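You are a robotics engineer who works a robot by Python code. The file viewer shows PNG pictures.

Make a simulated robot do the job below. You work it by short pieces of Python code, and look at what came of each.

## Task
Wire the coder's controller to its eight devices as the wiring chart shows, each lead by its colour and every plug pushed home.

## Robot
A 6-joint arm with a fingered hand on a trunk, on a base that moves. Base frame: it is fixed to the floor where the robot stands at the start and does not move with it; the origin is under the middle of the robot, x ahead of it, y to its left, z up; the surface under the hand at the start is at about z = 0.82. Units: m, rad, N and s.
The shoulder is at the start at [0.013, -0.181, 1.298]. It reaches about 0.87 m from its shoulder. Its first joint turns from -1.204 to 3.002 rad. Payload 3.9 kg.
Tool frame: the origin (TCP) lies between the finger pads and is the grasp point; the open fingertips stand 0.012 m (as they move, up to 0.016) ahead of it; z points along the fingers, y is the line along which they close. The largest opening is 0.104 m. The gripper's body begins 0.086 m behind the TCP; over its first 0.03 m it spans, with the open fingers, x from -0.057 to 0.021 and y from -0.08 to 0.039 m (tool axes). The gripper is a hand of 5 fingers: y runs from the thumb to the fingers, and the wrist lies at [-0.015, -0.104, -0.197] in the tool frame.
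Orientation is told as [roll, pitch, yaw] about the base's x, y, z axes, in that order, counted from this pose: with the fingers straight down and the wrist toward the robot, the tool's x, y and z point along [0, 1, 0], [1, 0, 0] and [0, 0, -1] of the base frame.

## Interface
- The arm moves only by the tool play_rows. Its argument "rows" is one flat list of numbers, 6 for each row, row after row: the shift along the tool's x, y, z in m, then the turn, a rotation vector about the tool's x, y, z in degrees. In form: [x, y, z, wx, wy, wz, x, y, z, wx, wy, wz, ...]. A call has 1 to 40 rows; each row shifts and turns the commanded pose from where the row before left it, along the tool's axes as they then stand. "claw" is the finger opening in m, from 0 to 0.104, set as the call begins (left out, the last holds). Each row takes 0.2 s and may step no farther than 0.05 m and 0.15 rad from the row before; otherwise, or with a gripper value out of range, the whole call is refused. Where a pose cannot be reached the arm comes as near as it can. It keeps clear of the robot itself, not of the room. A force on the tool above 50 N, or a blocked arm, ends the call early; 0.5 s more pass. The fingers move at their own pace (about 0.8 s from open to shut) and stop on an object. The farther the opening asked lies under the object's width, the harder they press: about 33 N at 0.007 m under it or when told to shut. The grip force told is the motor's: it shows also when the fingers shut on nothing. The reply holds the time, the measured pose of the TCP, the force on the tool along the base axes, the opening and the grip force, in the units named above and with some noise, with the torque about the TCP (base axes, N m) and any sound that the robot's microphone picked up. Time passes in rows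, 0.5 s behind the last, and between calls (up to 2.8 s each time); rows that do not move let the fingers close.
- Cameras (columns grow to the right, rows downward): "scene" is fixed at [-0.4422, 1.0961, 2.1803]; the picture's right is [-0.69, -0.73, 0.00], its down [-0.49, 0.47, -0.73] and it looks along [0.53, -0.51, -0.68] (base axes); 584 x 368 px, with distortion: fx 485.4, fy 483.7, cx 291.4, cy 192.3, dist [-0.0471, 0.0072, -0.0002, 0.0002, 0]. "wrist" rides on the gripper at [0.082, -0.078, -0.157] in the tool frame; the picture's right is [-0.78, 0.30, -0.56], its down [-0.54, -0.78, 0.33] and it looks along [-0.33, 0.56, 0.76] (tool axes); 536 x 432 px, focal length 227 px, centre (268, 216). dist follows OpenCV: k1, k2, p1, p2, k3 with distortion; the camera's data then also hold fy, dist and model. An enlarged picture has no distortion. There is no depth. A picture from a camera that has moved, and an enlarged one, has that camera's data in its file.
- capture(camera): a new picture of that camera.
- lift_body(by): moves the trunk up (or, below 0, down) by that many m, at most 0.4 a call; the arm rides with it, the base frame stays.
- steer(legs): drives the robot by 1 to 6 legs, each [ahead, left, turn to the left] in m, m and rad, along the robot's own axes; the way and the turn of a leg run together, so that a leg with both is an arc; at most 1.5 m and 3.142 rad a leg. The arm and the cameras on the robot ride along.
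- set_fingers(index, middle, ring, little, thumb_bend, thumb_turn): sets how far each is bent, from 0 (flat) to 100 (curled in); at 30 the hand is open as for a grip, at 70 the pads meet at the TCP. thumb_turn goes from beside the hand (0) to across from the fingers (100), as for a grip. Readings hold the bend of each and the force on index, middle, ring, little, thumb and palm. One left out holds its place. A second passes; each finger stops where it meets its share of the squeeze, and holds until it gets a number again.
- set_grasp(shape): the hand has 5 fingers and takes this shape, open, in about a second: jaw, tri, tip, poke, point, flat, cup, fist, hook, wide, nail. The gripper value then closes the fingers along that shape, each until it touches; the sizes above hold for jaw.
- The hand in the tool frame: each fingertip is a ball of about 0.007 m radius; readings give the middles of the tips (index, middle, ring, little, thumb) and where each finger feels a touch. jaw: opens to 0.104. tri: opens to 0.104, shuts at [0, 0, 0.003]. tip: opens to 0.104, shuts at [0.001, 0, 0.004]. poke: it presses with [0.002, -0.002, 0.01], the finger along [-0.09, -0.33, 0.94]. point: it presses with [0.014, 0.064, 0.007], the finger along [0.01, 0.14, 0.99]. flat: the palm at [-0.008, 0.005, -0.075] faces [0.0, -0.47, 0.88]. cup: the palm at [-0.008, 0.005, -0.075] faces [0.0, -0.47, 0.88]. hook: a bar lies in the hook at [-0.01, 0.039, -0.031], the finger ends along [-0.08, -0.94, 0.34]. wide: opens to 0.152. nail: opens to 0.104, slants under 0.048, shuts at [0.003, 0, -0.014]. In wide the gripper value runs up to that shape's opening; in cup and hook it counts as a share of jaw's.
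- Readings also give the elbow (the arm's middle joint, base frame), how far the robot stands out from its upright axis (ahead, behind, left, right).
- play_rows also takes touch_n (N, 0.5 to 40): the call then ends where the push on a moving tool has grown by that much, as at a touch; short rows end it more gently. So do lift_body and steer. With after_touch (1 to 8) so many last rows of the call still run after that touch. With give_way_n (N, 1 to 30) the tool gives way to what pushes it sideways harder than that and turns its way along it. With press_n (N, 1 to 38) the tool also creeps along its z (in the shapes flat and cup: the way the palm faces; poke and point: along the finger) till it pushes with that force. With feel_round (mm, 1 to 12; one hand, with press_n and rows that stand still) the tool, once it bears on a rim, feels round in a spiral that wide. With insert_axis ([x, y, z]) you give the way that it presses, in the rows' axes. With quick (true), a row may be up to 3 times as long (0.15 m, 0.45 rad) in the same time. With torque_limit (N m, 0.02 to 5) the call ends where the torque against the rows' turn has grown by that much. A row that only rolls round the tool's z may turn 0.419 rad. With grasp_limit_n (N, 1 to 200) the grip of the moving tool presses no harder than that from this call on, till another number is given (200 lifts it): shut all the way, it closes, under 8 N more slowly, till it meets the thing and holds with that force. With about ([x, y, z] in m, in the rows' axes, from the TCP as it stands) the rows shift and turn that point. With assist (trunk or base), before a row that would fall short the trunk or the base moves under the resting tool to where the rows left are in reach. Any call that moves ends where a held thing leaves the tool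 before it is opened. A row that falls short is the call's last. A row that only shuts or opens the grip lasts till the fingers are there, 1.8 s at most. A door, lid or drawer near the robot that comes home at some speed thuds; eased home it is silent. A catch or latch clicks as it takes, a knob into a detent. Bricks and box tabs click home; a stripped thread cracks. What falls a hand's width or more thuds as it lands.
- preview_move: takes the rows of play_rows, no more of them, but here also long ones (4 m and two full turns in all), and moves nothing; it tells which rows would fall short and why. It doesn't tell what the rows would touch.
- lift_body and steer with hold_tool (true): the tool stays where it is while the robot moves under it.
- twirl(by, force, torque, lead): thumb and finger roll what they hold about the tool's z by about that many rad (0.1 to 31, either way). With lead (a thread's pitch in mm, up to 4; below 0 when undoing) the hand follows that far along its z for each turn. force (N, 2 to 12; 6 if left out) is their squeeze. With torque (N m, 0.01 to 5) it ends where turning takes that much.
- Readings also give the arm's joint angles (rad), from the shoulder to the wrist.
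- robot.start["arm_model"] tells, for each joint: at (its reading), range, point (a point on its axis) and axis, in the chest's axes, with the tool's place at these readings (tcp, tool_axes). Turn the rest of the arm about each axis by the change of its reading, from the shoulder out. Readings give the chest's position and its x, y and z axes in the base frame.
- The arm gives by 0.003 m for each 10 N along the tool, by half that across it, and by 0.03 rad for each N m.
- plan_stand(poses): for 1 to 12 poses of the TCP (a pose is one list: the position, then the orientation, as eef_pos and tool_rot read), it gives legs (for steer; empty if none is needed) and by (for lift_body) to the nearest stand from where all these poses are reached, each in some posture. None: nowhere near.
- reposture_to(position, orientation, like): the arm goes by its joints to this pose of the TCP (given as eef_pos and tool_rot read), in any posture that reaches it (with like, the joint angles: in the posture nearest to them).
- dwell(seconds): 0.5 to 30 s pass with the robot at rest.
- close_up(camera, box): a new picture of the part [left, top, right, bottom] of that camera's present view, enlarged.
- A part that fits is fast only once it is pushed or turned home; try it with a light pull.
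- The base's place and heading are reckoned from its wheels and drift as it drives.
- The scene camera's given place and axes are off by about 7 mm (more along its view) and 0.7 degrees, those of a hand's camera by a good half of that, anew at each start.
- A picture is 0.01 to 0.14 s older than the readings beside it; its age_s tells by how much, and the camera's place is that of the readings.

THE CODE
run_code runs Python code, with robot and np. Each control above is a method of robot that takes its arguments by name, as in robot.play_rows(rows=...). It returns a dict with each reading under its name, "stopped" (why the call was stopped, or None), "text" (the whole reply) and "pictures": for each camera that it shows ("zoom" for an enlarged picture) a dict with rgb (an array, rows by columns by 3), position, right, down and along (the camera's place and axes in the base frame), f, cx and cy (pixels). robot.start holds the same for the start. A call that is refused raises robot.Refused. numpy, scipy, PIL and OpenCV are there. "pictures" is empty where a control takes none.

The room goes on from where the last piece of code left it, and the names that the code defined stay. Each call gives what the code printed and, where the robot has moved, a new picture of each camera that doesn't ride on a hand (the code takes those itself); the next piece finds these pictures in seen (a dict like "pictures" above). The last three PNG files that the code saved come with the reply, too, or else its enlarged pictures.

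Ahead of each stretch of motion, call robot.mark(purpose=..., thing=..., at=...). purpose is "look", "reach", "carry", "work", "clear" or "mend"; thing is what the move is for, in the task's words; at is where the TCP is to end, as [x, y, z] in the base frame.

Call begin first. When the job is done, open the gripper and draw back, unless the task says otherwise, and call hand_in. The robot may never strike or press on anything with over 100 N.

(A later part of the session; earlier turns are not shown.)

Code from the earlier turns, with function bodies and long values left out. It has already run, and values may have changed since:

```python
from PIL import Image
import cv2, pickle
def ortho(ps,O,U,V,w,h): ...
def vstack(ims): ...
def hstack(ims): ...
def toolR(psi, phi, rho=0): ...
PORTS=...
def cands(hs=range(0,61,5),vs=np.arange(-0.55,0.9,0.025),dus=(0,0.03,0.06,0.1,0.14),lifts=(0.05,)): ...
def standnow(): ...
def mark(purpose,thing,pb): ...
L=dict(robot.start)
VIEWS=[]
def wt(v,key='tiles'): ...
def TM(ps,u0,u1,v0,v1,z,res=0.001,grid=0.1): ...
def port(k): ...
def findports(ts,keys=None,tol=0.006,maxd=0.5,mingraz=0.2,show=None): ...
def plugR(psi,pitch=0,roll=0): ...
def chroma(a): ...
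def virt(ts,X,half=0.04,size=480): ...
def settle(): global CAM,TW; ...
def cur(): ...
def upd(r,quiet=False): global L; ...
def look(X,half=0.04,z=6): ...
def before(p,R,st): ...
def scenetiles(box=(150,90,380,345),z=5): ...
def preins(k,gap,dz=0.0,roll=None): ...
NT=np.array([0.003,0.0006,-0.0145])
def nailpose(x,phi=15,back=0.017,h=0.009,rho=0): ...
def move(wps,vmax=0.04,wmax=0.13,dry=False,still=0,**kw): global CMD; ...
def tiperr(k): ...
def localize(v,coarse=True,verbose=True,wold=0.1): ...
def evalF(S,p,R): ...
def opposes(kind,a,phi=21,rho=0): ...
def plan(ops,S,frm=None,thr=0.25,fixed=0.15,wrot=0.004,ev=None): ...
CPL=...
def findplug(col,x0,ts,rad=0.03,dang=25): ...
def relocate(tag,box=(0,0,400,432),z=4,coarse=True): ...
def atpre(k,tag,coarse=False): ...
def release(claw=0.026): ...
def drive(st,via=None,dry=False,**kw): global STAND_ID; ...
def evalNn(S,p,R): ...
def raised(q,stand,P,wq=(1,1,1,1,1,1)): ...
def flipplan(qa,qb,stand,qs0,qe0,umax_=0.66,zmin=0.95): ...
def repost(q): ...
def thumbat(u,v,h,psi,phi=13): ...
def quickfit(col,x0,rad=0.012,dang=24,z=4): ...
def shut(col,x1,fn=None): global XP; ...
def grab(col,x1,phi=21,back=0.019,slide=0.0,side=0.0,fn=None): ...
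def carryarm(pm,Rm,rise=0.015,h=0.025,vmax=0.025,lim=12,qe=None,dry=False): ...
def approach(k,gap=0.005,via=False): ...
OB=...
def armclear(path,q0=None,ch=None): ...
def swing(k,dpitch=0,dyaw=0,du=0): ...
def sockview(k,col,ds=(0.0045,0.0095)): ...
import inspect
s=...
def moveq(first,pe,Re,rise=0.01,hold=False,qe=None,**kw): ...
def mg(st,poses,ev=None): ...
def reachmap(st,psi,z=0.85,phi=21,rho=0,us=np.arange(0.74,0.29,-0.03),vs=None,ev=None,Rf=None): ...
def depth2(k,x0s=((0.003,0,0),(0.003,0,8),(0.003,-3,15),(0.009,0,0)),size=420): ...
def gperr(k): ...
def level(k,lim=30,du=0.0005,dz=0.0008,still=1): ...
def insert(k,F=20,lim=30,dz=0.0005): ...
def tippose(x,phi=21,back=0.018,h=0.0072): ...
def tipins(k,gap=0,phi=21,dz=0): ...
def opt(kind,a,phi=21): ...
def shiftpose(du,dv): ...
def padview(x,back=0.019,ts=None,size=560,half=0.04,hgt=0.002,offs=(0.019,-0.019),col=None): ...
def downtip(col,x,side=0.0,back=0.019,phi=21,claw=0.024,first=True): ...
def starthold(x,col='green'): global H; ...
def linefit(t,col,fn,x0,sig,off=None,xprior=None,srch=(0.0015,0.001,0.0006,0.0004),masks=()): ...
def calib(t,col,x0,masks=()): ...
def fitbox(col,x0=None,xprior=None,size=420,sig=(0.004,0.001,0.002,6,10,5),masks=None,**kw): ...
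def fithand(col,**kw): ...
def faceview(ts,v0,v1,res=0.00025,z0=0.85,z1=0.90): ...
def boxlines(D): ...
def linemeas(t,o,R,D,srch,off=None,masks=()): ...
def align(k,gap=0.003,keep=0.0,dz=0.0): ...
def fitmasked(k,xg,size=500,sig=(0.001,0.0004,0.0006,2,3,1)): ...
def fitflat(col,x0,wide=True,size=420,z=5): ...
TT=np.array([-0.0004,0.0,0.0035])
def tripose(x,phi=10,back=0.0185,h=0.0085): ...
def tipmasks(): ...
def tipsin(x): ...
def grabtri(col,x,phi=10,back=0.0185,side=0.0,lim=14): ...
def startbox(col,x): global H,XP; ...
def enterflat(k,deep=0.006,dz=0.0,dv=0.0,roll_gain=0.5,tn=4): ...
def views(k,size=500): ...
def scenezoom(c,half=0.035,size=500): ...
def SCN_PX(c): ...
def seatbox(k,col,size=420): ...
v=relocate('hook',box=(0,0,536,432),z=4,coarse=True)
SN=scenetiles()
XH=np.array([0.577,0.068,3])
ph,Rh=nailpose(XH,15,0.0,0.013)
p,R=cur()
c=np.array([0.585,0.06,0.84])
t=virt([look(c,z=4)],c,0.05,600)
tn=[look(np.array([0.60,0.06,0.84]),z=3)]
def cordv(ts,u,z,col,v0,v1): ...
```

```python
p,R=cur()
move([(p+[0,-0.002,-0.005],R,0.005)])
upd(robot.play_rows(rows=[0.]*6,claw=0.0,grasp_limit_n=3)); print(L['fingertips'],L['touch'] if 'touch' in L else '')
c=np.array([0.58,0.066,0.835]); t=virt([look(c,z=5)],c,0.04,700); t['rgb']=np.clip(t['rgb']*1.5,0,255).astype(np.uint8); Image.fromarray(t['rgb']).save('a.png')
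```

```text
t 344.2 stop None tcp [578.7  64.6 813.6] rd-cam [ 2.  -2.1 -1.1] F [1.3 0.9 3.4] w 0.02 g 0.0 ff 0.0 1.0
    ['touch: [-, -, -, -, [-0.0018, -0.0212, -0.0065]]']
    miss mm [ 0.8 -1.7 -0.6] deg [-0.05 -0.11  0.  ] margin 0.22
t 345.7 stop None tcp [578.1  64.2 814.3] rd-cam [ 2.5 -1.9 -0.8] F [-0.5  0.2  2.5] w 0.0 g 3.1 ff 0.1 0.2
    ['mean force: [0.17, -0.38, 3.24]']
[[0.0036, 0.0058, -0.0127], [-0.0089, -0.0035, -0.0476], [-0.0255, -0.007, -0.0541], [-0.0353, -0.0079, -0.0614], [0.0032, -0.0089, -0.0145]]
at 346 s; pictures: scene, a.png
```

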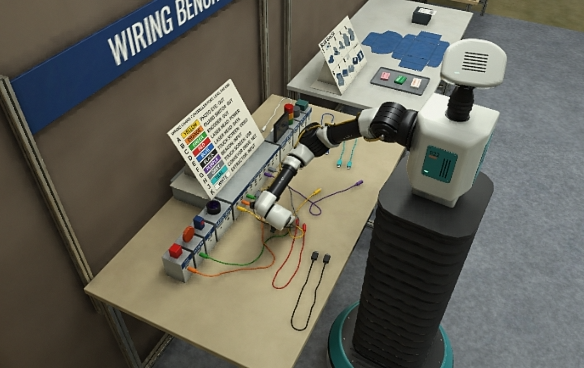

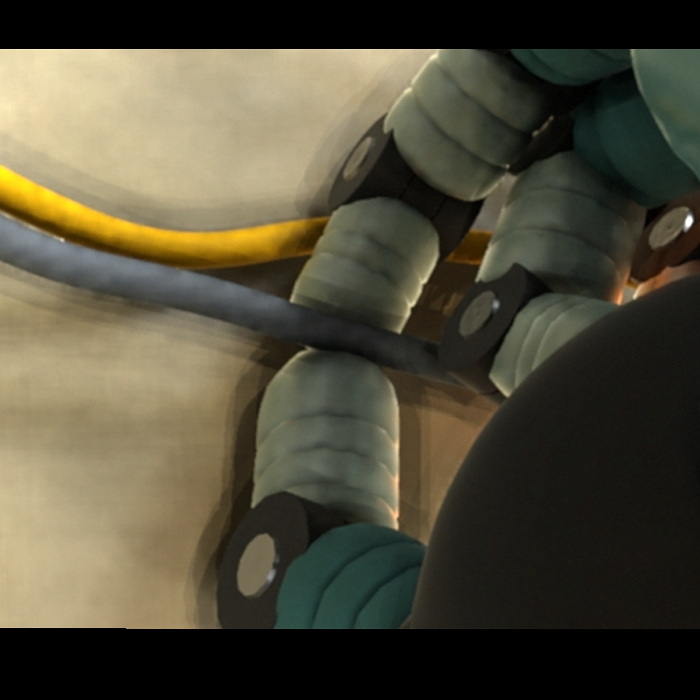

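```python
p,R=cur(); mark('mend','grey lead (draw its loose end back from under the other cords)',[0.62,0.25,0.85])
move([(p+[0.003,0.002,0.022],R,0.01),(np.array([0.615,0.08,0.853]),R,0.015)])
s=standnow(); drive(s+[0,0.14,0,0],touch_n=4)
SN=scenetiles(); TM(SN,0.40,0.78,-0.3,0.45,0.825,res=0.0006).save('b.png')
settle(); Image.fromarray(CAM['rgb']).resize((1072,864)).save('a.png')
```

```text
t 347.8 stop None tcp [615.1  79.8 851.3] rd-cam [ 2.8 -2.7  1. ] F [ 0.1 -0.3  0.1] w 0.0 g 3.3 ff 0.1 0.0
    miss mm [ 0.1 -0.2 -1.7] deg [0.21 0.02 0.02] margin 0.21
   drive clearance 0.050 tcp u 0.615..0.615 end [0.615 0.22  0.851]
t 352.0 stop stopped in leg 1: the force on the tool changed by as much as was asked; the commanded pose now lies on the row's line, as far along as the tool got tcp [616.3 202.6 852.1] rd-cam [-1.4 -1.7  0.1] F [-0.6 -0.3 -1. ] w 0.0 g 3.3 ff 0.1 0.1
    ["stopped in leg 1: the force on the tool changed by as much as was asked; the commanded pose now lies on the row's line, as far along as the tool got"]
   stand [ 0.046  0.099 84.453  0.05 ]
Traceback (most recent call last):
  File "code190", line 3, in <module>
    s=standnow(); drive(s+[0,0.14,0,0],touch_n=4)
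                  ~~~~~^^^^^^^^^^^^^^^^^^^^^^^^^^
  File "code83", line 24, in drive
    if r['stopped']: raise Stop(r['stopped'])
                     ^^^^^^^^^^^^^^^^^^^^^^^^
Stop: stopped in leg 1: the force on the tool changed by as much as was asked; the commanded pose now lies on the row's line, as far along as the tool got
at 352 s; pictures: scene
```

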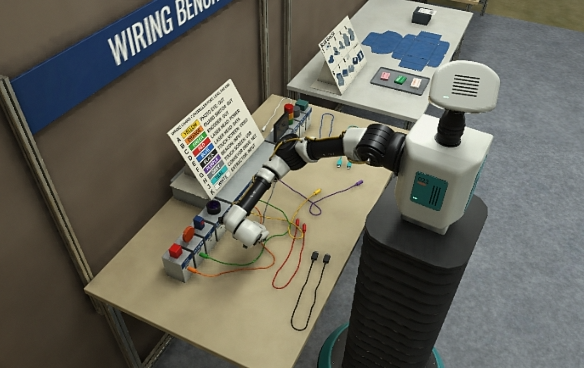

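```python
settle(); v=relocate('hook2',box=(0,0,536,432),z=3,coarse=True)
SN=scenetiles(); TM(SN,0.40,0.78,-0.3,0.45,0.825,res=0.0006).save('b.png')
Image.fromarray(CAM['rgb']).resize((1072,864)).save('a.png')
```

```text
coarse score 4.1 of 7: yaw 0.0 du -2 dv 4
located; shift mm [ 0.2 -1.1] yaw 0.10 stand [ 0.045  0.101 84.555  0.05 ] resid dv,dz {'photo': (0.5, -0.3), 'power': (-0.0, -0.0), 'data': (-0.2, 0.3), 'D': (0.4, 1.1)}
at 352 s; pictures: b.png, a.png
```

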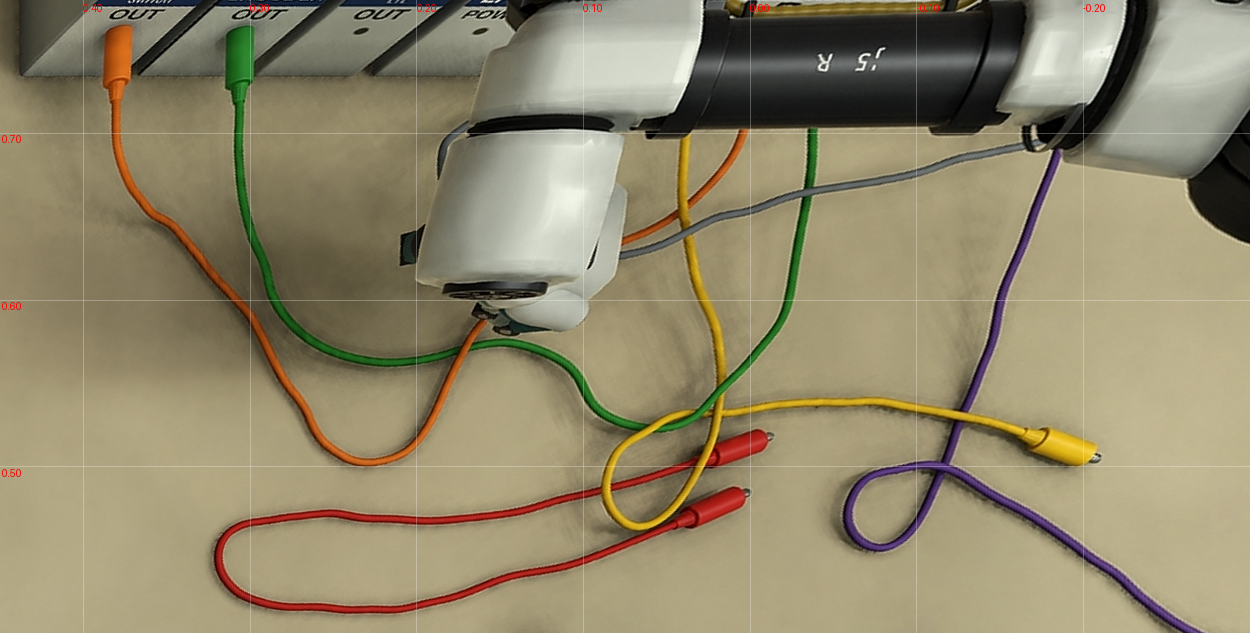

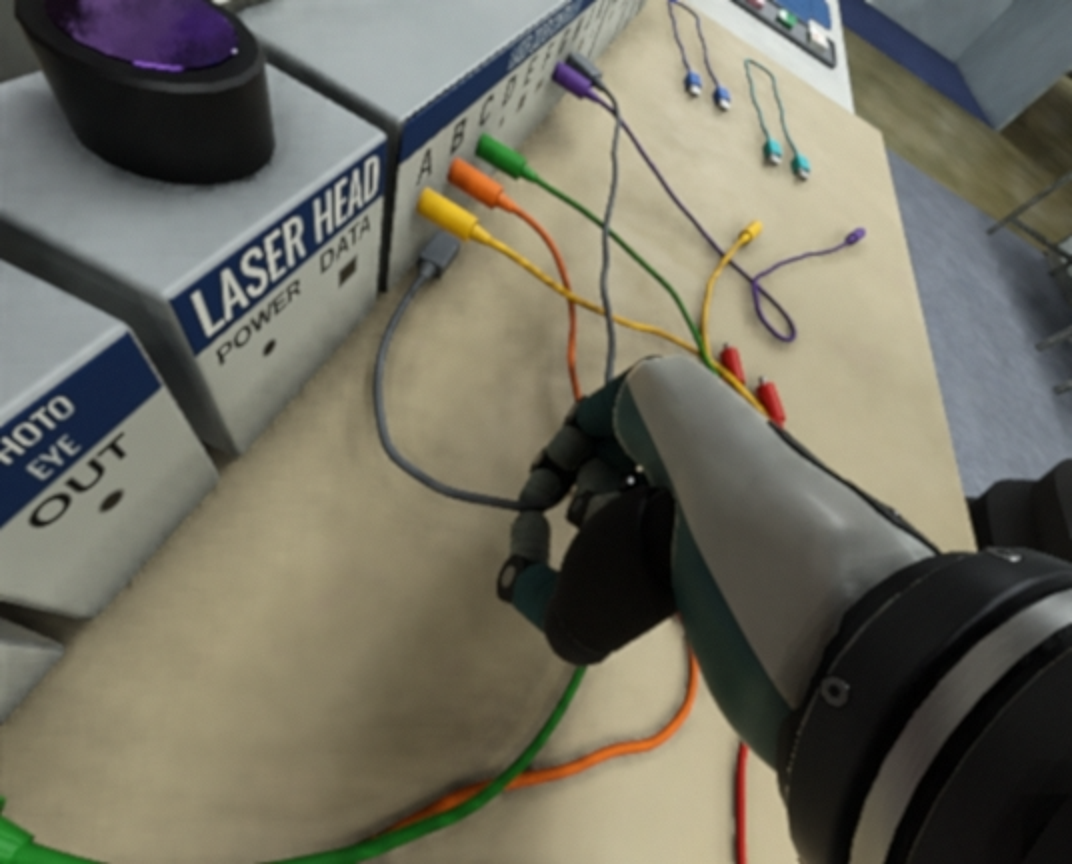

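```python
p,R=cur(); c=p+R@NT; t=virt([look(c,z=5)],c,0.04,700); t['rgb']=np.clip(t['rgb']*1.6,0,255).astype(np.uint8)
hstack([Image.fromarray(t['rgb']),TM(wt(VIEWS[-1]),0.56,0.74,0.0,0.28,0.827,res=0.0004,grid=0.02)]).save('a.png'); print(c,L['text'])
```

```text
[0.614 0.205 0.867] time_s: 352.0
eef_pos: [0.486, 0.4169, 0.8522]
tool_rot: [0.264, -0.002, -1.109]
force: [-0.4, -0.5, -1.0]
ft_torque: [-0.01, 0.07, -0.01]
gripper_width: 0.0
grasp_force: 3.3
shape: nail
bend: [76.0, 97.0, 99.0, 99.0, 50.0, 100.0]
finger forces: [0.1, 0.0, 0.1, 0.0, 0.1, 0.0]
fingertips: [[0.0038, 0.0039, -0.0136], [-0.0082, -0.0046, -0.0535], [-0.0254, -0.0065, -0.061], [-0.037, -0.007, -0.066], [0.0012, -0.0097, -0.0158]]
joint angles: [-0.339, 1.075, 0.0, 1.454, -2.398, 1.772, -0.129]
elbow: [0.4615, 0.2249, 1.1907]
trunk travel left (down, up): [-0.45, 0.007]
robot x, y, heading: [0.0055, 0.0959, 1.886]
stands out: [0.306, 0.296, 0.285, 0.582]
chest position: [0.0232, 0.0649, 1.3467]
chest axes: [[-0.3124, 0.95, 0.0001], [-0.9499, -0.3124, 0.0041], [0.004, 0.0012, 1.0]]
stopped in leg 1: the force on the tool changed by as much as was asked; the commanded pose now lies on the row's line, as far along as the tool got
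at 352 s; pictures: a.png
```

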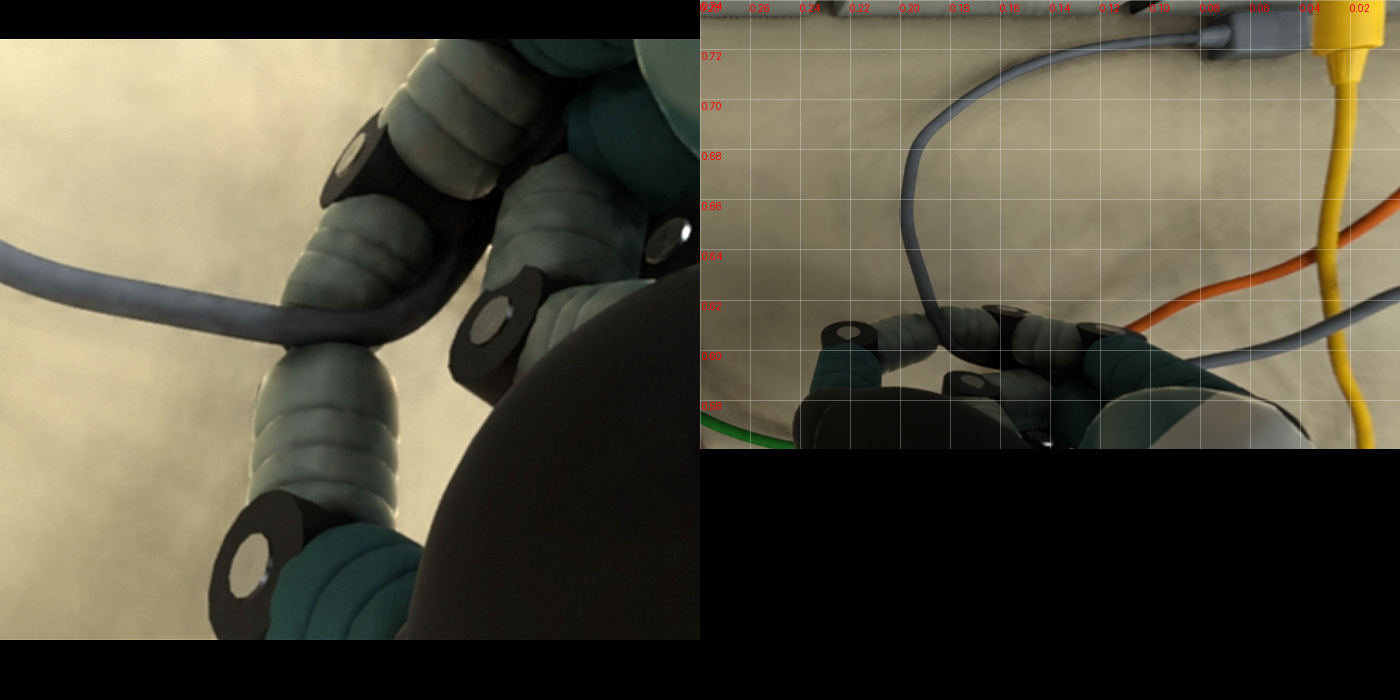

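```python
s0=standnow()
for z in (0.90,0.96,1.02):
    reachmap(s0,5,z,phi=15,us=np.arange(0.62,0.45,-0.04),vs=np.arange(0.26,0.06,-0.02))
reachmap(s0,5,1.0,phi=35,us=np.arange(0.62,0.45,-0.04),vs=np.arange(0.26,0.06,-0.02))
reachmap(s0,5,1.0,phi=15,rho=-15,us=np.arange(0.62,0.45,-0.04),vs=np.arange(0.26,0.06,-0.02))
reachmap(s0,5,0.85,phi=15,us=np.arange(0.62,0.42,-0.04),vs=np.arange(0.26,0.06,-0.02))
```

```text
psi 5 z 0.9
        26   24   22   20   18   16   14   12   10    8
 0.62 + 10 + 17 + 26 + 24 +  2    .    .    .    .    .
 0.58 +  3 + 10 + 19 + 27 + 10    .    .    .    .    .
 0.54    . +  2 + 10 + 20 + 22 +  4    .    .    .    .
 0.50    .    .    . +  7 + 18 + 24 + 10    .    .    .
 0.46    .    .    .    . +  2 + 11 + 22 + 21 + 12    .
psi 5 z 0.96
        26   24   22   20   18   16   14   12   10    8
 0.62 - 23 -  9    .    .    .    .    .    .    .    .
 0.58 - 21 - 18    .    .    .    .    .    .    .    .
 0.54 - 17 +  6 -  1    .    .    .    .    .    .    .
 0.50 - 13 - 16 +  6 -  0    .    .    .    .    .    .
 0.46 -  8 -  9 - 11 - 14 - 14    .    .    .    .    .
psi 5 z 1.02
        26   24   22   20   18   16   14   12   10    8
 0.62    .    .    .    .    .    .    .    .    .    .
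 0.58    .    .    .    .    .    .    .    .    .    .
 0.54 -  7    .    .    .    .    .    .    .    .    .
 0.50 - 31    .    .    .    .    .    .    .    .    .
 0.46 - 34 - 32 -  8    .    .    .    .    .    .    .
psi 5 z 1.0
        26   24   22   20   18   16   14   12   10    8
 0.62 - 25 - 10    .    .    .    .    .    .    .    .
 0.58 - 20 - 26    .    .    .    .    .    .    .    .
 0.54    . - 17 - 21 -  7    .    .    .    .    .    .
 0.50 -  8 -  9 - 11 - 12 - 15 -  1    .    .    .    .
 0.46    .    .    . -  2 -  1 -  0    .    . +  1    .
psi 5 z 1.0
        26   24   22   20   18   16   14   12   10    8
 0.62 - 11 - 17 - 25 -  9    .    .    .    .    .    .
 0.58 - 12 - 17 - 23 - 18    .    .    .    .    .    .
 0.54 - 11 - 15 - 19 - 26 -  3    .    .    .    .    .
 0.50 -  9 - 11 - 14 - 18 - 23 -  3    .    .    .    .
 0.46 -  6 -  8 -  9 - 11 - 13 - 16 - 15    .    .    .
psi 5 z 0.85
        26   24   22   20   18   16   14   12   10    8
 0.62 + 16 + 20 + 25 + 31 + 38 + 40 + 32 + 21 +  6    .
 0.58 +  9 + 13 + 18 + 24 + 32 + 40 + 34 + 26 + 14    .
 0.54 +  1 +  6 + 11 + 16 + 23 + 31 + 39 + 33 + 25 + 13
 0.50    .    . +  2 +  7 + 13 + 20 + 27 + 36 + 32 + 22
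 0.46    .    .    .    . +  2 +  8 + 15 + 22 + 29 + 29
at 352 s; pictures: none, as the robot has not moved
```

```python
Hs_=np.array([0.693,-0.183,0.87])
wp=[]
for u,vv,ps in ((0.57,0.19,15),(0.52,0.168,25),(0.48,0.145,28)):
    R_=toolR(ps,15); wp.append((np.array([u,vv,0.868])-R_@NT,R_)); print(np.linalg.norm(np.array([u,vv,0.868])-Hs_).round(3),round(mg(s0,[wp[-1]]),2))
move(wp,vmax=0.012,dry=True)
```

```text
0.393 0.32
0.391 0.31
0.391 0.22
path n 14 margin 0.19 err 0.0000 elbow z 1.186 maxdq 0.07 qend [-0.7   1.    2.05 -2.67  1.8  -0.03]
every row is in reach
at 352 s; pictures: scene
```

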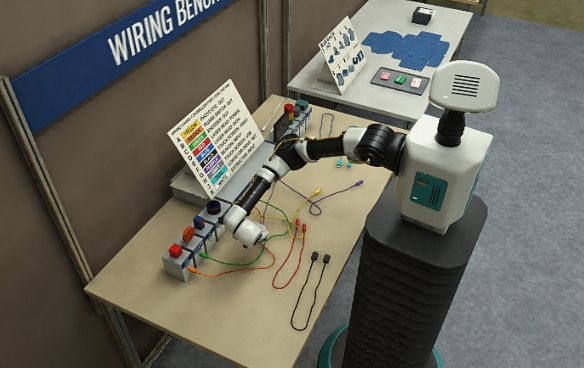

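```python
mark('mend','grey lead (draw its loose end back from under the other cords)',wp[-1][0])
move(wp,vmax=0.012)
settle(); v=relocate('hook3',box=(0,0,536,432),z=3,coarse=False)
TM(wt(v),0.46,0.74,0.0,0.30,0.827,res=0.0005,grid=0.02).save('b.png')
Image.fromarray(CAM['rgb']).resize((1072,864)).save('a.png')
```

```text
t 355.6 stop None tcp [480.9 146.  854.3] rd-cam [ 0.3 -2.1  0.2] F [ 0.5  0.6 -0.7] w 0.0 g 3.0 ff 0.0 0.0
    miss mm [0.4 0.  1.1] deg [ 0.15  0.08 -0.23] margin 0.19
located; shift mm [-0.6 -1.6] yaw 0.12 stand [ 0.044  0.099 84.67   0.05 ] resid dv,dz {'power': (0.5, -0.1), 'data': (0.1, 0.0), 'D': (-0.4, 0.3), 'E': (-0.4, 0.4), 'F': (-0.3, 0.5)}
at 356 s; pictures: scene, b.png, a.png
```

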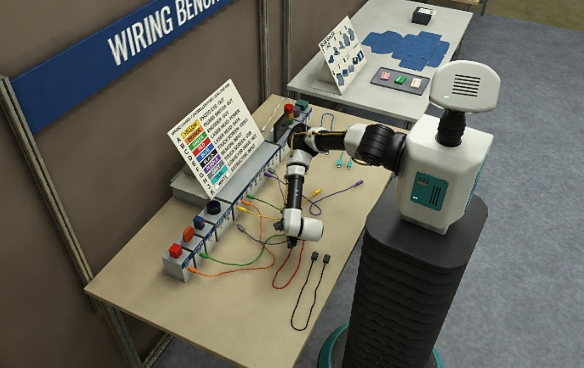

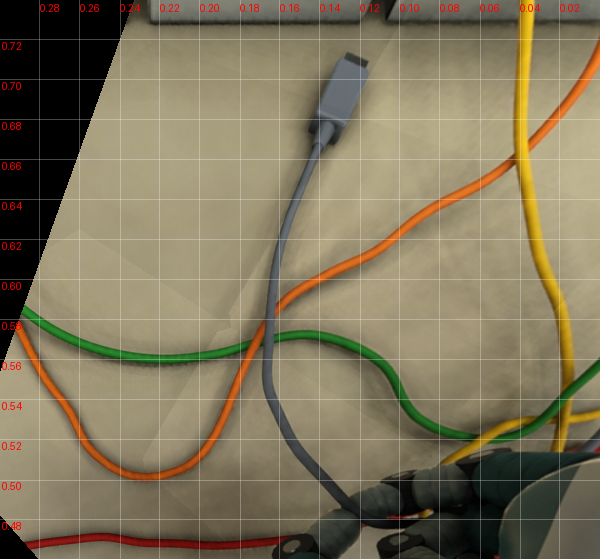

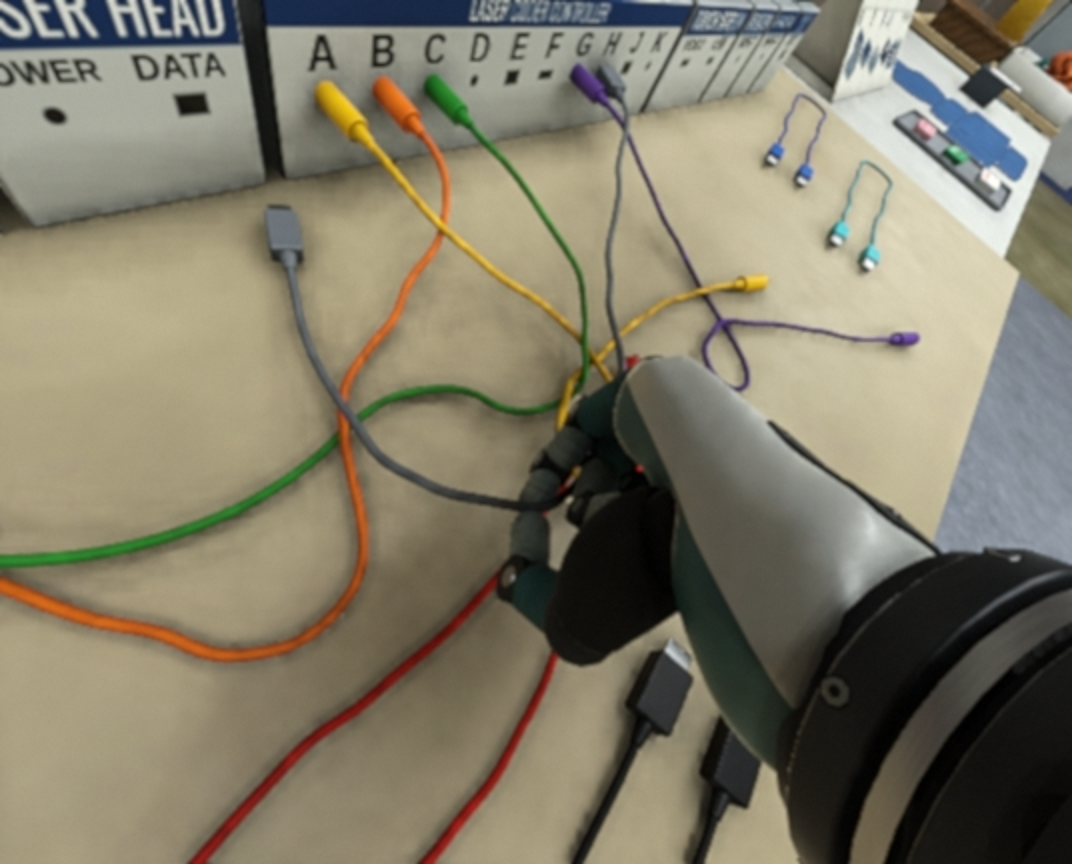

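```python
R_=toolR(25,15)
move([(np.array([0.452,0.122,0.858])-R_@NT,R_),(np.array([0.452,0.105,0.843])-R_@NT,R_)],vmax=0.012)
release(0.05)
p,R=cur(); c=p+R@NT
settle(); v=relocate('hook4',box=(0,0,536,432),z=3,coarse=False)
Image.fromarray(CAM['rgb']).resize((1072,864)).save('a.png')
```

```text
t 357.5 stop None tcp [449.6 104.  828.4] rd-cam [ 1.4 -0.2 -0.8] F [ 0.3 -0.  -0.1] w 0.0 g 2.8 ff 0.0 0.0
    miss mm [-2.9 -1.9  0.2] deg [-0.09  0.22  0.34] margin 0.07
t 358.6 stop None tcp [450.1 103.8 828.2] rd-cam [ 1.3 -0.2 -0.8] F [-0.7  0.6  0. ] w 0.0497 g 0.0 ff 0.0 0.0
    ['mean force: [-0.21, 0.04, 0.01]']
located; shift mm [0.4 1.2] yaw -0.12 stand [ 0.045  0.101 84.55   0.05 ] resid dv,dz {}
at 359 s; pictures: scene, a.png
```

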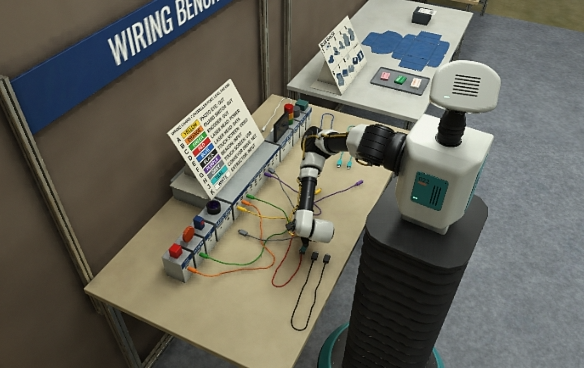

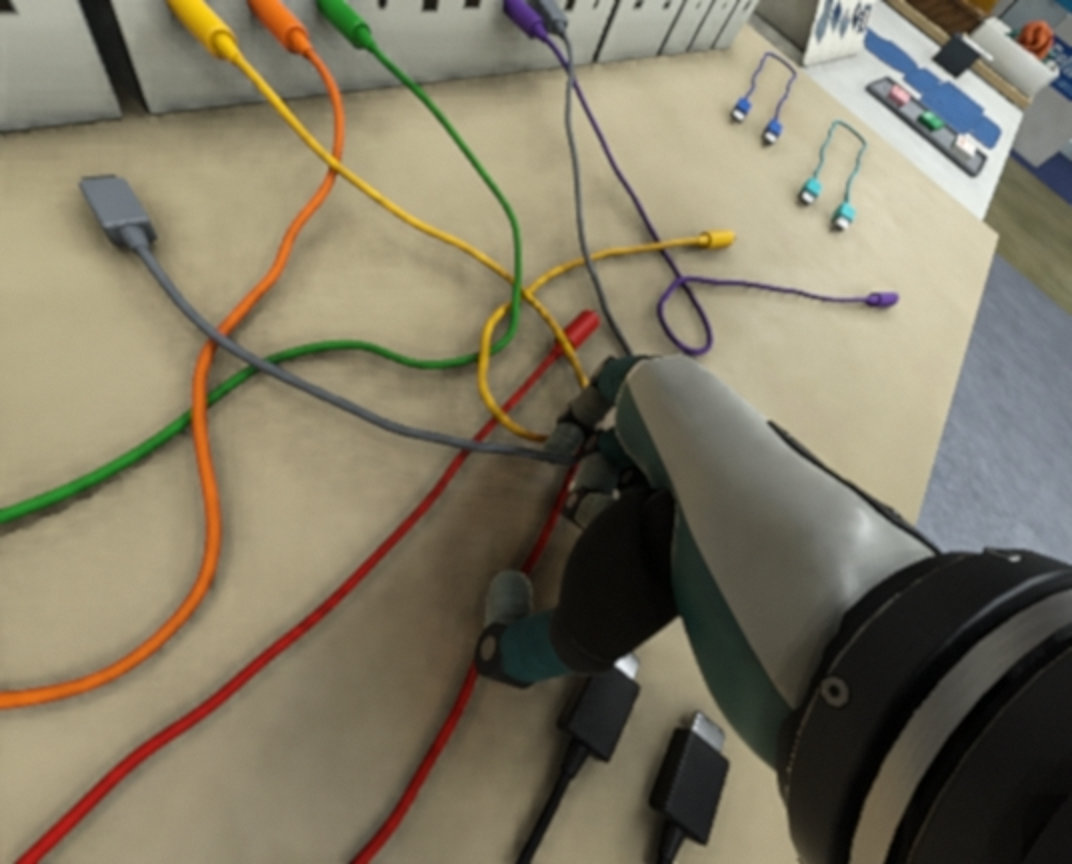

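```python
print(L['fingertips'])
p,R=cur(); mark('clear','grey lead',p+[0.02,0,0.05])
move([(p+[0.012,-0.006,0.012],R,0.008),(p+[0.02,0.0,0.03],R,0.01),(p+[0.04,0.03,0.055],toolR(20,15),0.015)],claw=0.085)
settle(); Image.fromarray(CAM['rgb']).resize((1072,864)).save('a.png')
```

```text
[[0.0017, 0.0323, -0.0133], [-0.0079, -0.0035, -0.0475], [-0.025, -0.0072, -0.0565], [-0.0356, -0.0072, -0.0623], [0.0013, -0.0335, -0.0132]]
t 360.9 stop None tcp [489.9 136.7 883. ] rd-cam [ 2.7 -0.9  0.1] F [ 0.2  0.5 -0.8] w 0.0872 g 0.1 ff 0.0 0.1
    miss mm [-0.5  1.6 -0.2] deg [ 0.05 -0.06 -0.18] margin 0.08
at 361 s; pictures: scene, a.png
```

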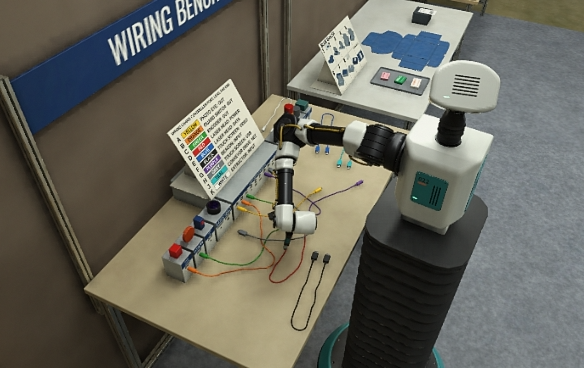

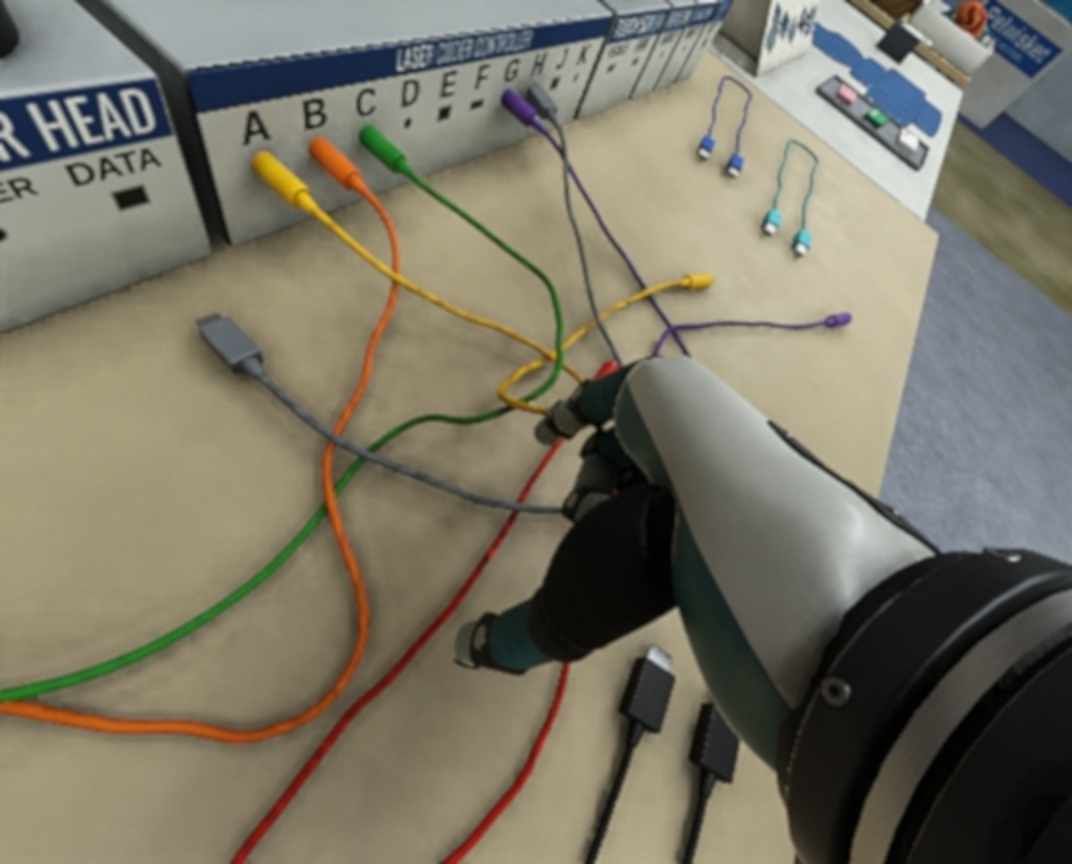

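```python
v=relocate('gf',box=(0,0,536,432),z=3,coarse=False)
Gf=findplug('grey',np.array([0.675,0.15,5]),wt(v),rad=0.03); Gf,im=fitflat('grey',Gf)
s0=standnow(); pg,Rg=tripose(Gf,12,0.021); print(mg(s0,[(pg,Rg)]),mg(s0,[(pg+[0,0,0.04],Rg)]))
def triins(k,gap=0,phi=12,dz=0):
    R=toolR(0,phi); return port(k)+[-gap-0.020,0,dz+0.0023]-R@TT,R
print(OB)
for ph_ in (10,12,14,17):
    p_,R_=triins('usb',-0.0,ph_); print(ph_,(p_+R_@[0.082,-0.078,-0.165]).round(3))
SN=scenetiles(); hstack([TM(SN,0.3,0.78,-0.5,0.3,0.825,res=0.0008),im]).save('a.png')
```

```text
located; shift mm [ 2.7 -1.1] yaw 0.01 stand [ 0.047  0.099 84.557  0.05 ] resid dv,dz {'data': (-0.5, -0.2), 'D': (-0.1, -0.3), 'E': (0.2, -0.3), 'F': (0.4, -0.3)}
coarse grey score 0.78 [692.5 146.   -8. ]
flat fit [684.6 148.4  -3.3] n 88 good 72 rms 0.13 6
0.4576744692809347 0.22584385493367465
[([0.735, -0.63, 0.82], [0.83, 0.44, 0.922]), ([0.76, -0.415, 0.92], [0.79, -0.295, 1.015]), ([0.755, -0.48, 0.92], [0.8, -0.43, 1.02]), ([0.755, -0.55, 0.92], [0.81, -0.5, 0.975]), ([0.755, -0.62, 0.92], [0.81, -0.57, 0.955]), ([0.75, 0.14, 0.92], [0.81, 0.2, 0.953]), ([0.75, 0.25, 0.92], [0.81, 0.43, 0.983]), ([0.83, -0.3, 0.82], [1.05, 0.12, 1.25])]
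10 [ 0.767 -0.306  1.053]
12 [ 0.761 -0.306  1.055]
14 [ 0.754 -0.306  1.056]
17 [ 0.745 -0.306  1.058]
at 361 s; pictures: a.png
```

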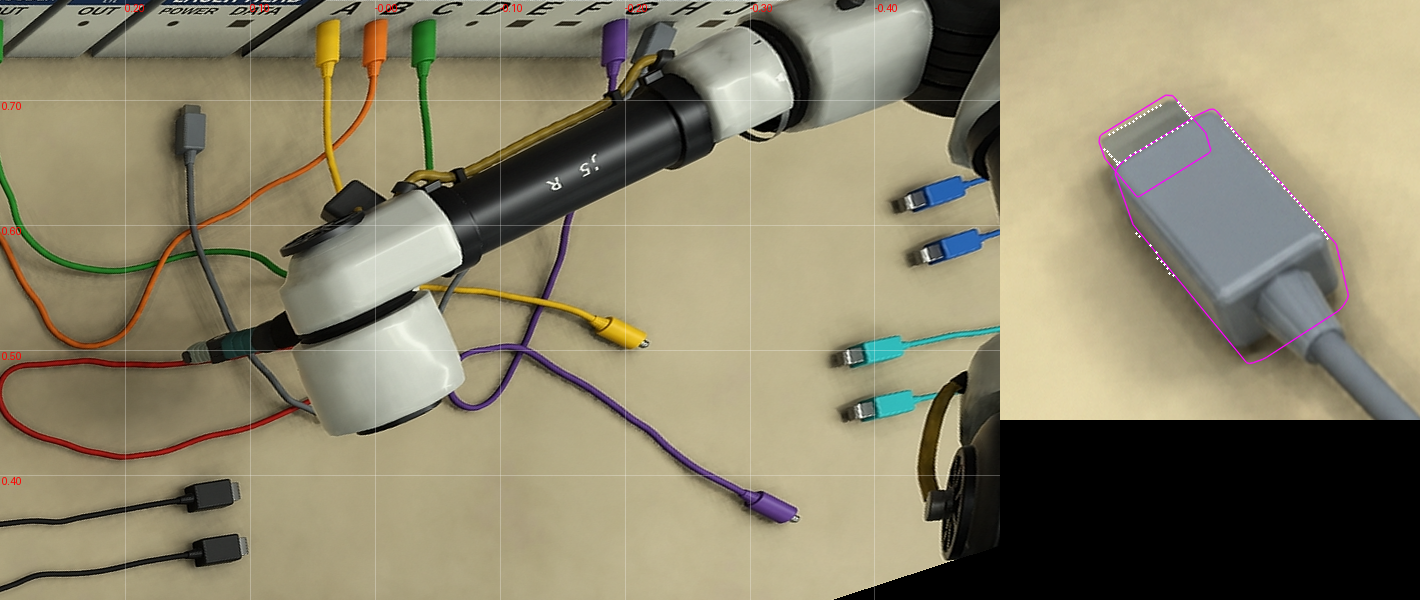

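```python
def overtri(col,x,phi=12,back=0.021,side=0.0,claw=0.028,first=(),rise=0.01,h=0.028):
    pg,Rg=tripose(x,phi,back); A=plugR(x[2]); mark('reach',col+' lead plug',pg)
    moveq(list(first),pg+[0,0,h]-0.004*A[:,0]+side*A[:,1],Rg,rise=rise,claw=claw,still=1); settle(); print(L['bend'])
    x2,im=fitflat(col,x,wide=True); tipsin(x2); return x2,im
upd(robot.set_grasp(shape='tri'))
Gf,im=overtri('grey',Gf,rise=0.015); im.save('a.png')
```

```text
t 361.8 stop None tcp [493.1 135.3 882.7] rd-cam [ 2.8 -1.9  1.3] F [-0.4  0.5 -0.9] w 0.1007 g 0.1 ff 0.1 0.0
jplan qe [-0.53  1.25  1.3  -2.09  1.55 -0.16] min sv 0.035 flips 0 elbow 1.24 col 0.35 max tilt 15
[[0.493, 0.135, 0.883], [0.52, 0.138, 0.886], [0.549, 0.141, 0.887], [0.576, 0.144, 0.885], [0.603, 0.145, 0.881], [0.632, 0.148, 0.873], [0.659, 0.15, 0.861]]
t 363.9 stop None tcp [659.3 150.2 859.5] rd-cam [ 1.3 -2.8  0.1] F [0.4 0.5 0.1] w 0.0291 g 0.0 ff 0.0 0.0
    miss mm [ 0.   0.3 -1.2] deg [-0.22 -0.17 -0.01] margin 0.31
[59.0, 61.0, 96.0, 97.0, 59.0, 100.0]
flat fit [687.6 148.7  -0.4] n 105 good 76 rms 0.14 7
   tips [array([-19.8, -20. ,  36.5]), array([-36.5, -18.6,  33.8]), array([-26.9,  20.1,  36.8])] [0.0, 0.0, 0.0, 0.0, 0.0, 0.0]
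at 364 s; pictures: scene, a.png
```

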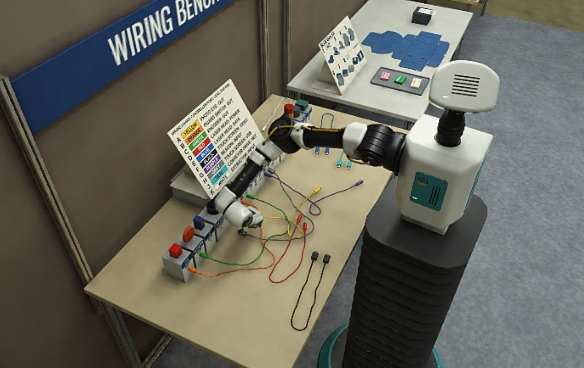

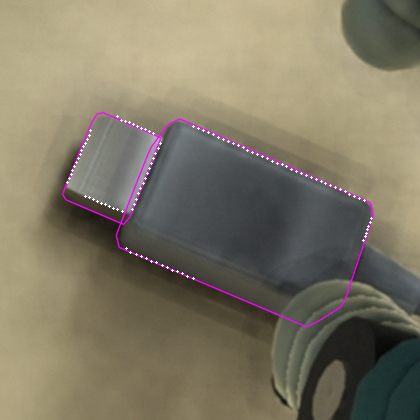

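```python
grabtri('grey',Gf,phi=12,back=0.0205); print(L['touch'])
S=cands(hs=range(60,106,5),vs=np.arange(-0.66,0.0,0.02),dus=(0,0.03,0.06))
Y1=np.array([0.503,-0.2,-114])
sts=plan([[preins('usb',-0.014),preins('usb',0.05,dz=0.005)],opposes('pick',Y1)],S,ev=evalF)
```

```text
t 366.0 stop None tcp [668.7 149.6 835.5] rd-cam [-0.1 -1.2  0.2] F [ 0.1  1.3 -0.5] w 0.0293 g 0.1 ff 0.0 0.0
    miss mm [1.9 0.8 2.3] deg [-0.12  0.09 -0.33] margin 0.44
t 366.7 stop None tcp [667.7 148.6 834.1] rd-cam [ 1.2 -0.7 -0.2] F [-0.3 -0.1 -0.9] w 0.0293 g 0.1 ff 0.0 0.1
    ['mean force: [0.32, -0.06, 0.15]', 'touch: [-, [-0.0126, 0.0189, 0.0116], -, -, -]']
flat fit [687.8 147.8  -0.5] n 105 good 73 rms 0.15 7
   tips [array([-10.6, -20.2,  11.1]), array([-28.1, -20.2,   8.3]), array([-19.6,  22.5,  10.2])] [0.0, 0.4, 0.0, 0.1, 0.1, 0.0]
t 369.3 stop None tcp [667.4 148.5 834.3] rd-cam [ 1.2 -0.6 -0.3] F [-0.7 -0.7  1.5] w 0.012 g 14.0 ff 6.2 13.3
    ['mean force: [-0.12, -0.29, 1.66]', 'touch: [[0.0095, 0.0086, 0.0048], [-0.01, 0.0072, 0.0052], -, -, [-0.0006, -0.0098, 0.003]]']
flat fit [687.6 148.5  -1.7] n 66 good 48 rms 0.13 6
   tips [array([-10.3, -12.3,  11.4]), array([-26.5, -12.6,   8.2]), array([-19.9,  14. ,  10.5])] [6.2, 8.7, 0.0, 0.0, 13.3, 0.0]
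calib [687.53 148.48  -1.39] n 66 rms 0.042 {'tipfar': -0.25, 'tipnear': 0.0, 'tipfront': -0.05, 'front': 0.03, 'rear': -0.28, 'near': -0.05} slopes {'tipfar': 0.08, 'tipnear': 0.21, 'tipfront': 0.08, 'front': 0.09, 'rear': 0.08, 'near': 0.05}
in hand mm [19.1 -0.8 -3.2]
[[0.0095, 0.0086, 0.0048], [-0.01, 0.0072, 0.0052], None, None, [-0.0006, -0.0098, 0.003]]
  stand [ 0.066 -0.42  80.     0.05 ] margin 0.26
  stand [ 0.066 -0.42  80.     0.05 ] margin 0.26
at 369 s; pictures: scene, a.png
```

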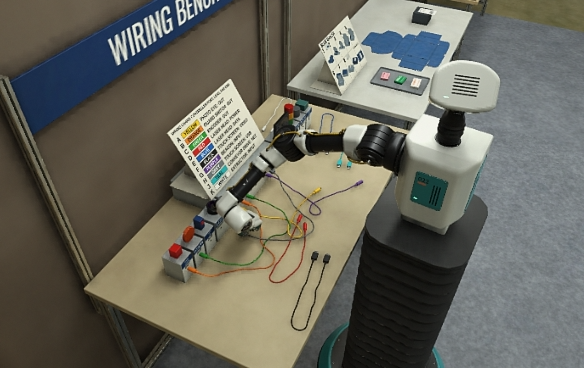

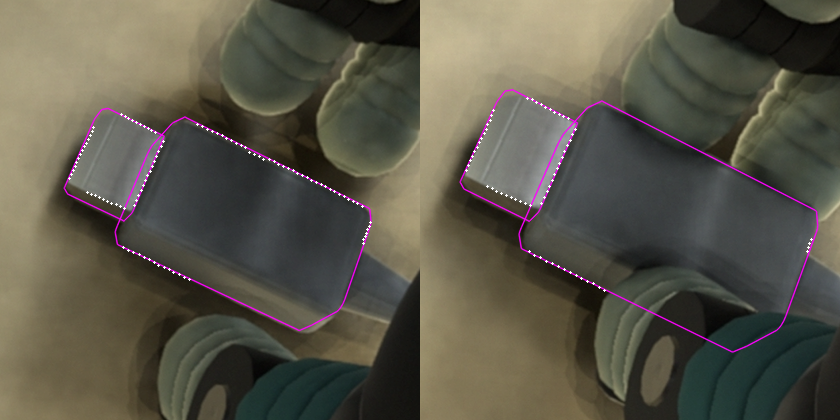

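```python
stU=np.array([0.06,-0.42,80,0.05])
pm,Rm=before(np.array([0.645,-0.375,0.90]),toolR(-4,12),stU); print(pm,mg(standnow(),[(pm,Rm)]))
mark('carry','grey lead plug to touch screen USB',preins('usb',0.005)[0])
carryarm(pm,Rm,rise=0.0,lim=14)
drive(stU)
settle()
```

```text
[0.627 0.191 0.9  ] 0.18874832846311196
jplan qe [-0.5   1.32  1.47 -2.06  1.66 -0.07] min sv 0.041 flips 0 elbow 1.24 col 0.35 max tilt 12
[[0.667, 0.148, 0.859], [0.661, 0.156, 0.866], [0.654, 0.163, 0.873], [0.647, 0.17, 0.88], [0.64, 0.177, 0.886], [0.634, 0.184, 0.893], [0.627, 0.191, 0.9]]
t 371.4 stop None tcp [625.8 191.8 899.3] rd-cam [ 2.  -0.9 -0.6] F [-0.5 -0.4 -0.3] w 0.0116 g 14.2 ff 5.9 12.9
    ['touch: [[0.0086, 0.0082, 0.0041], [-0.0077, 0.0072, 0.0044], -, -, [0.0003, -0.0101, 0.0031]]']
    miss mm [-1.   1.  -0.7] deg [0.35 0.06 0.06] margin 0.34
   drive clearance 0.031 tcp u 0.626..0.644 end [ 0.644 -0.374  0.899]
t 374.8 stop None tcp [ 645.  -368.7  898.7] rd-cam [ 1.6 -1.6  0.1] F [-0.2 -0.4 -0.4] w 0.0116 g 13.6 ff 6.2 13.2
    ['touch: [[0.0083, 0.0079, 0.0042], [-0.0086, 0.0072, 0.0038], -, -, [0.0, -0.0102, 0.0032]]']
   stand [ 0.064 -0.425 80.088  0.05 ]
at 375 s; pictures: scene
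```

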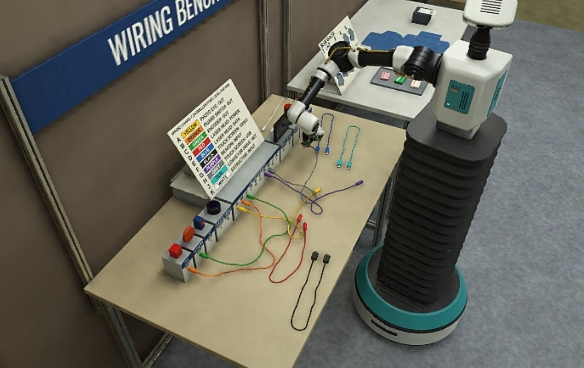

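```python
settle(); im=atpre('usb','preusb',coarse=True); im.save('a.png')
SN=scenetiles(); vstack([TM(SN,0.3,0.78,-0.6,0.3,0.825,res=0.0008),faceview(wt(VIEWS[-1]),-0.48,-0.2,res=0.00025)]).save('b.png')
```

```text
in hand: ahead,left,up mm [19.3 -0.6 -2.9] yaw,pitch,roll [-1.4 -0.2  0.1] n 62 good 61 rms 0.05
coarse score 2.3 of 3: yaw 0.2 du 2 dv -7
located; shift mm [0. 0.] yaw 0.00 stand [ 0.067 -0.434 80.288  0.05 ] resid dv,dz {}
tip - socket mm [-58.7   4.5  23. ] yaw,pitch,roll [-6.2 -0.3  0.7]
at 381 s; pictures: a.png, b.png
```

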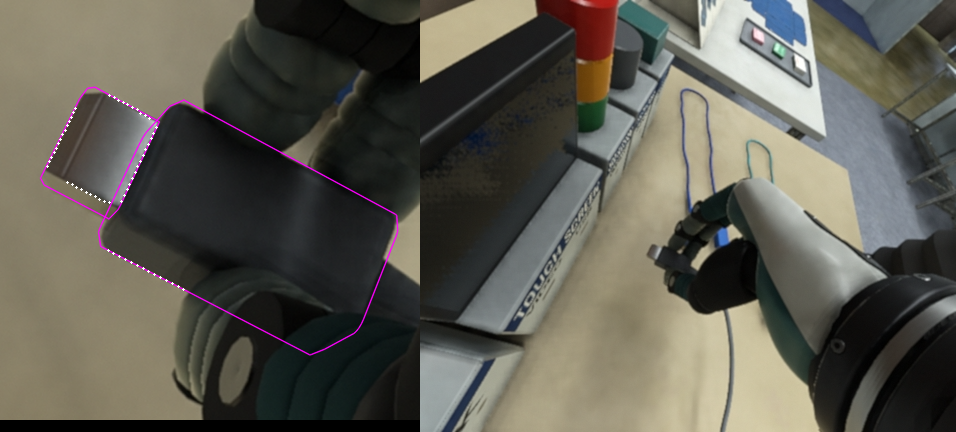

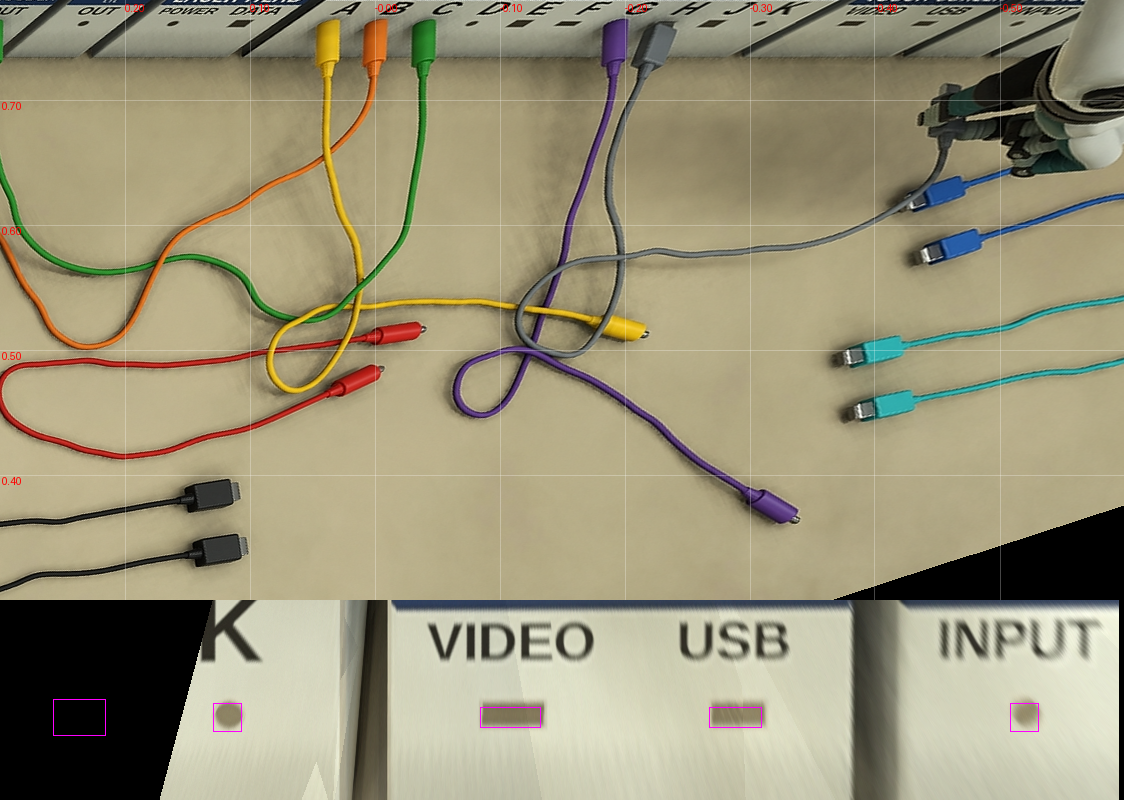

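```python
src=inspect.getsource(findports).replace('def findports(ts,keys=None,tol=0.006,maxd=0.5,mingraz=0.2,show=None)','def findports1(ts,keys=None,tol=0.006,maxd=0.5,mingraz=0.2,show=None,thr=0.62)').replace('0.62*bg','thr*bg')
exec(src,globals())
FILLED={'guard','enc','A','B','C','G','H'}
def findports(ts,keys=None,tol=0.006,maxd=0.5,mingraz=0.11,show=None):
    keys=[k for k in (PORTS if keys is None else keys) if k not in FILLED]; out={}
    for thr in (0.62,0.72,0.8):
        out.update(findports1(ts,[k for k in keys if k not in out],tol,maxd,mingraz,None,thr))
    return out
v=VIEWS[-1]; localize(v,coarse=False); faceview(wt(v),-0.48,-0.2,res=0.00025).save('a.png'); tiperr('usb')
```

```text
located; shift mm [-0.2  0.8] yaw 0.02 stand [ 0.067 -0.433 80.309  0.05 ] resid dv,dz {'K': (0.8, -0.3), 'video': (0.3, 0.0), 'usb': (-0.1, 0.3), 'beacon': (-0.2, 0.7), 'extr': (0.6, 1.3)}
tip - socket mm [-58.8   5.3  23. ] yaw,pitch,roll [-6.2 -0.3  0.7]
at 381 s; pictures: a.png
```

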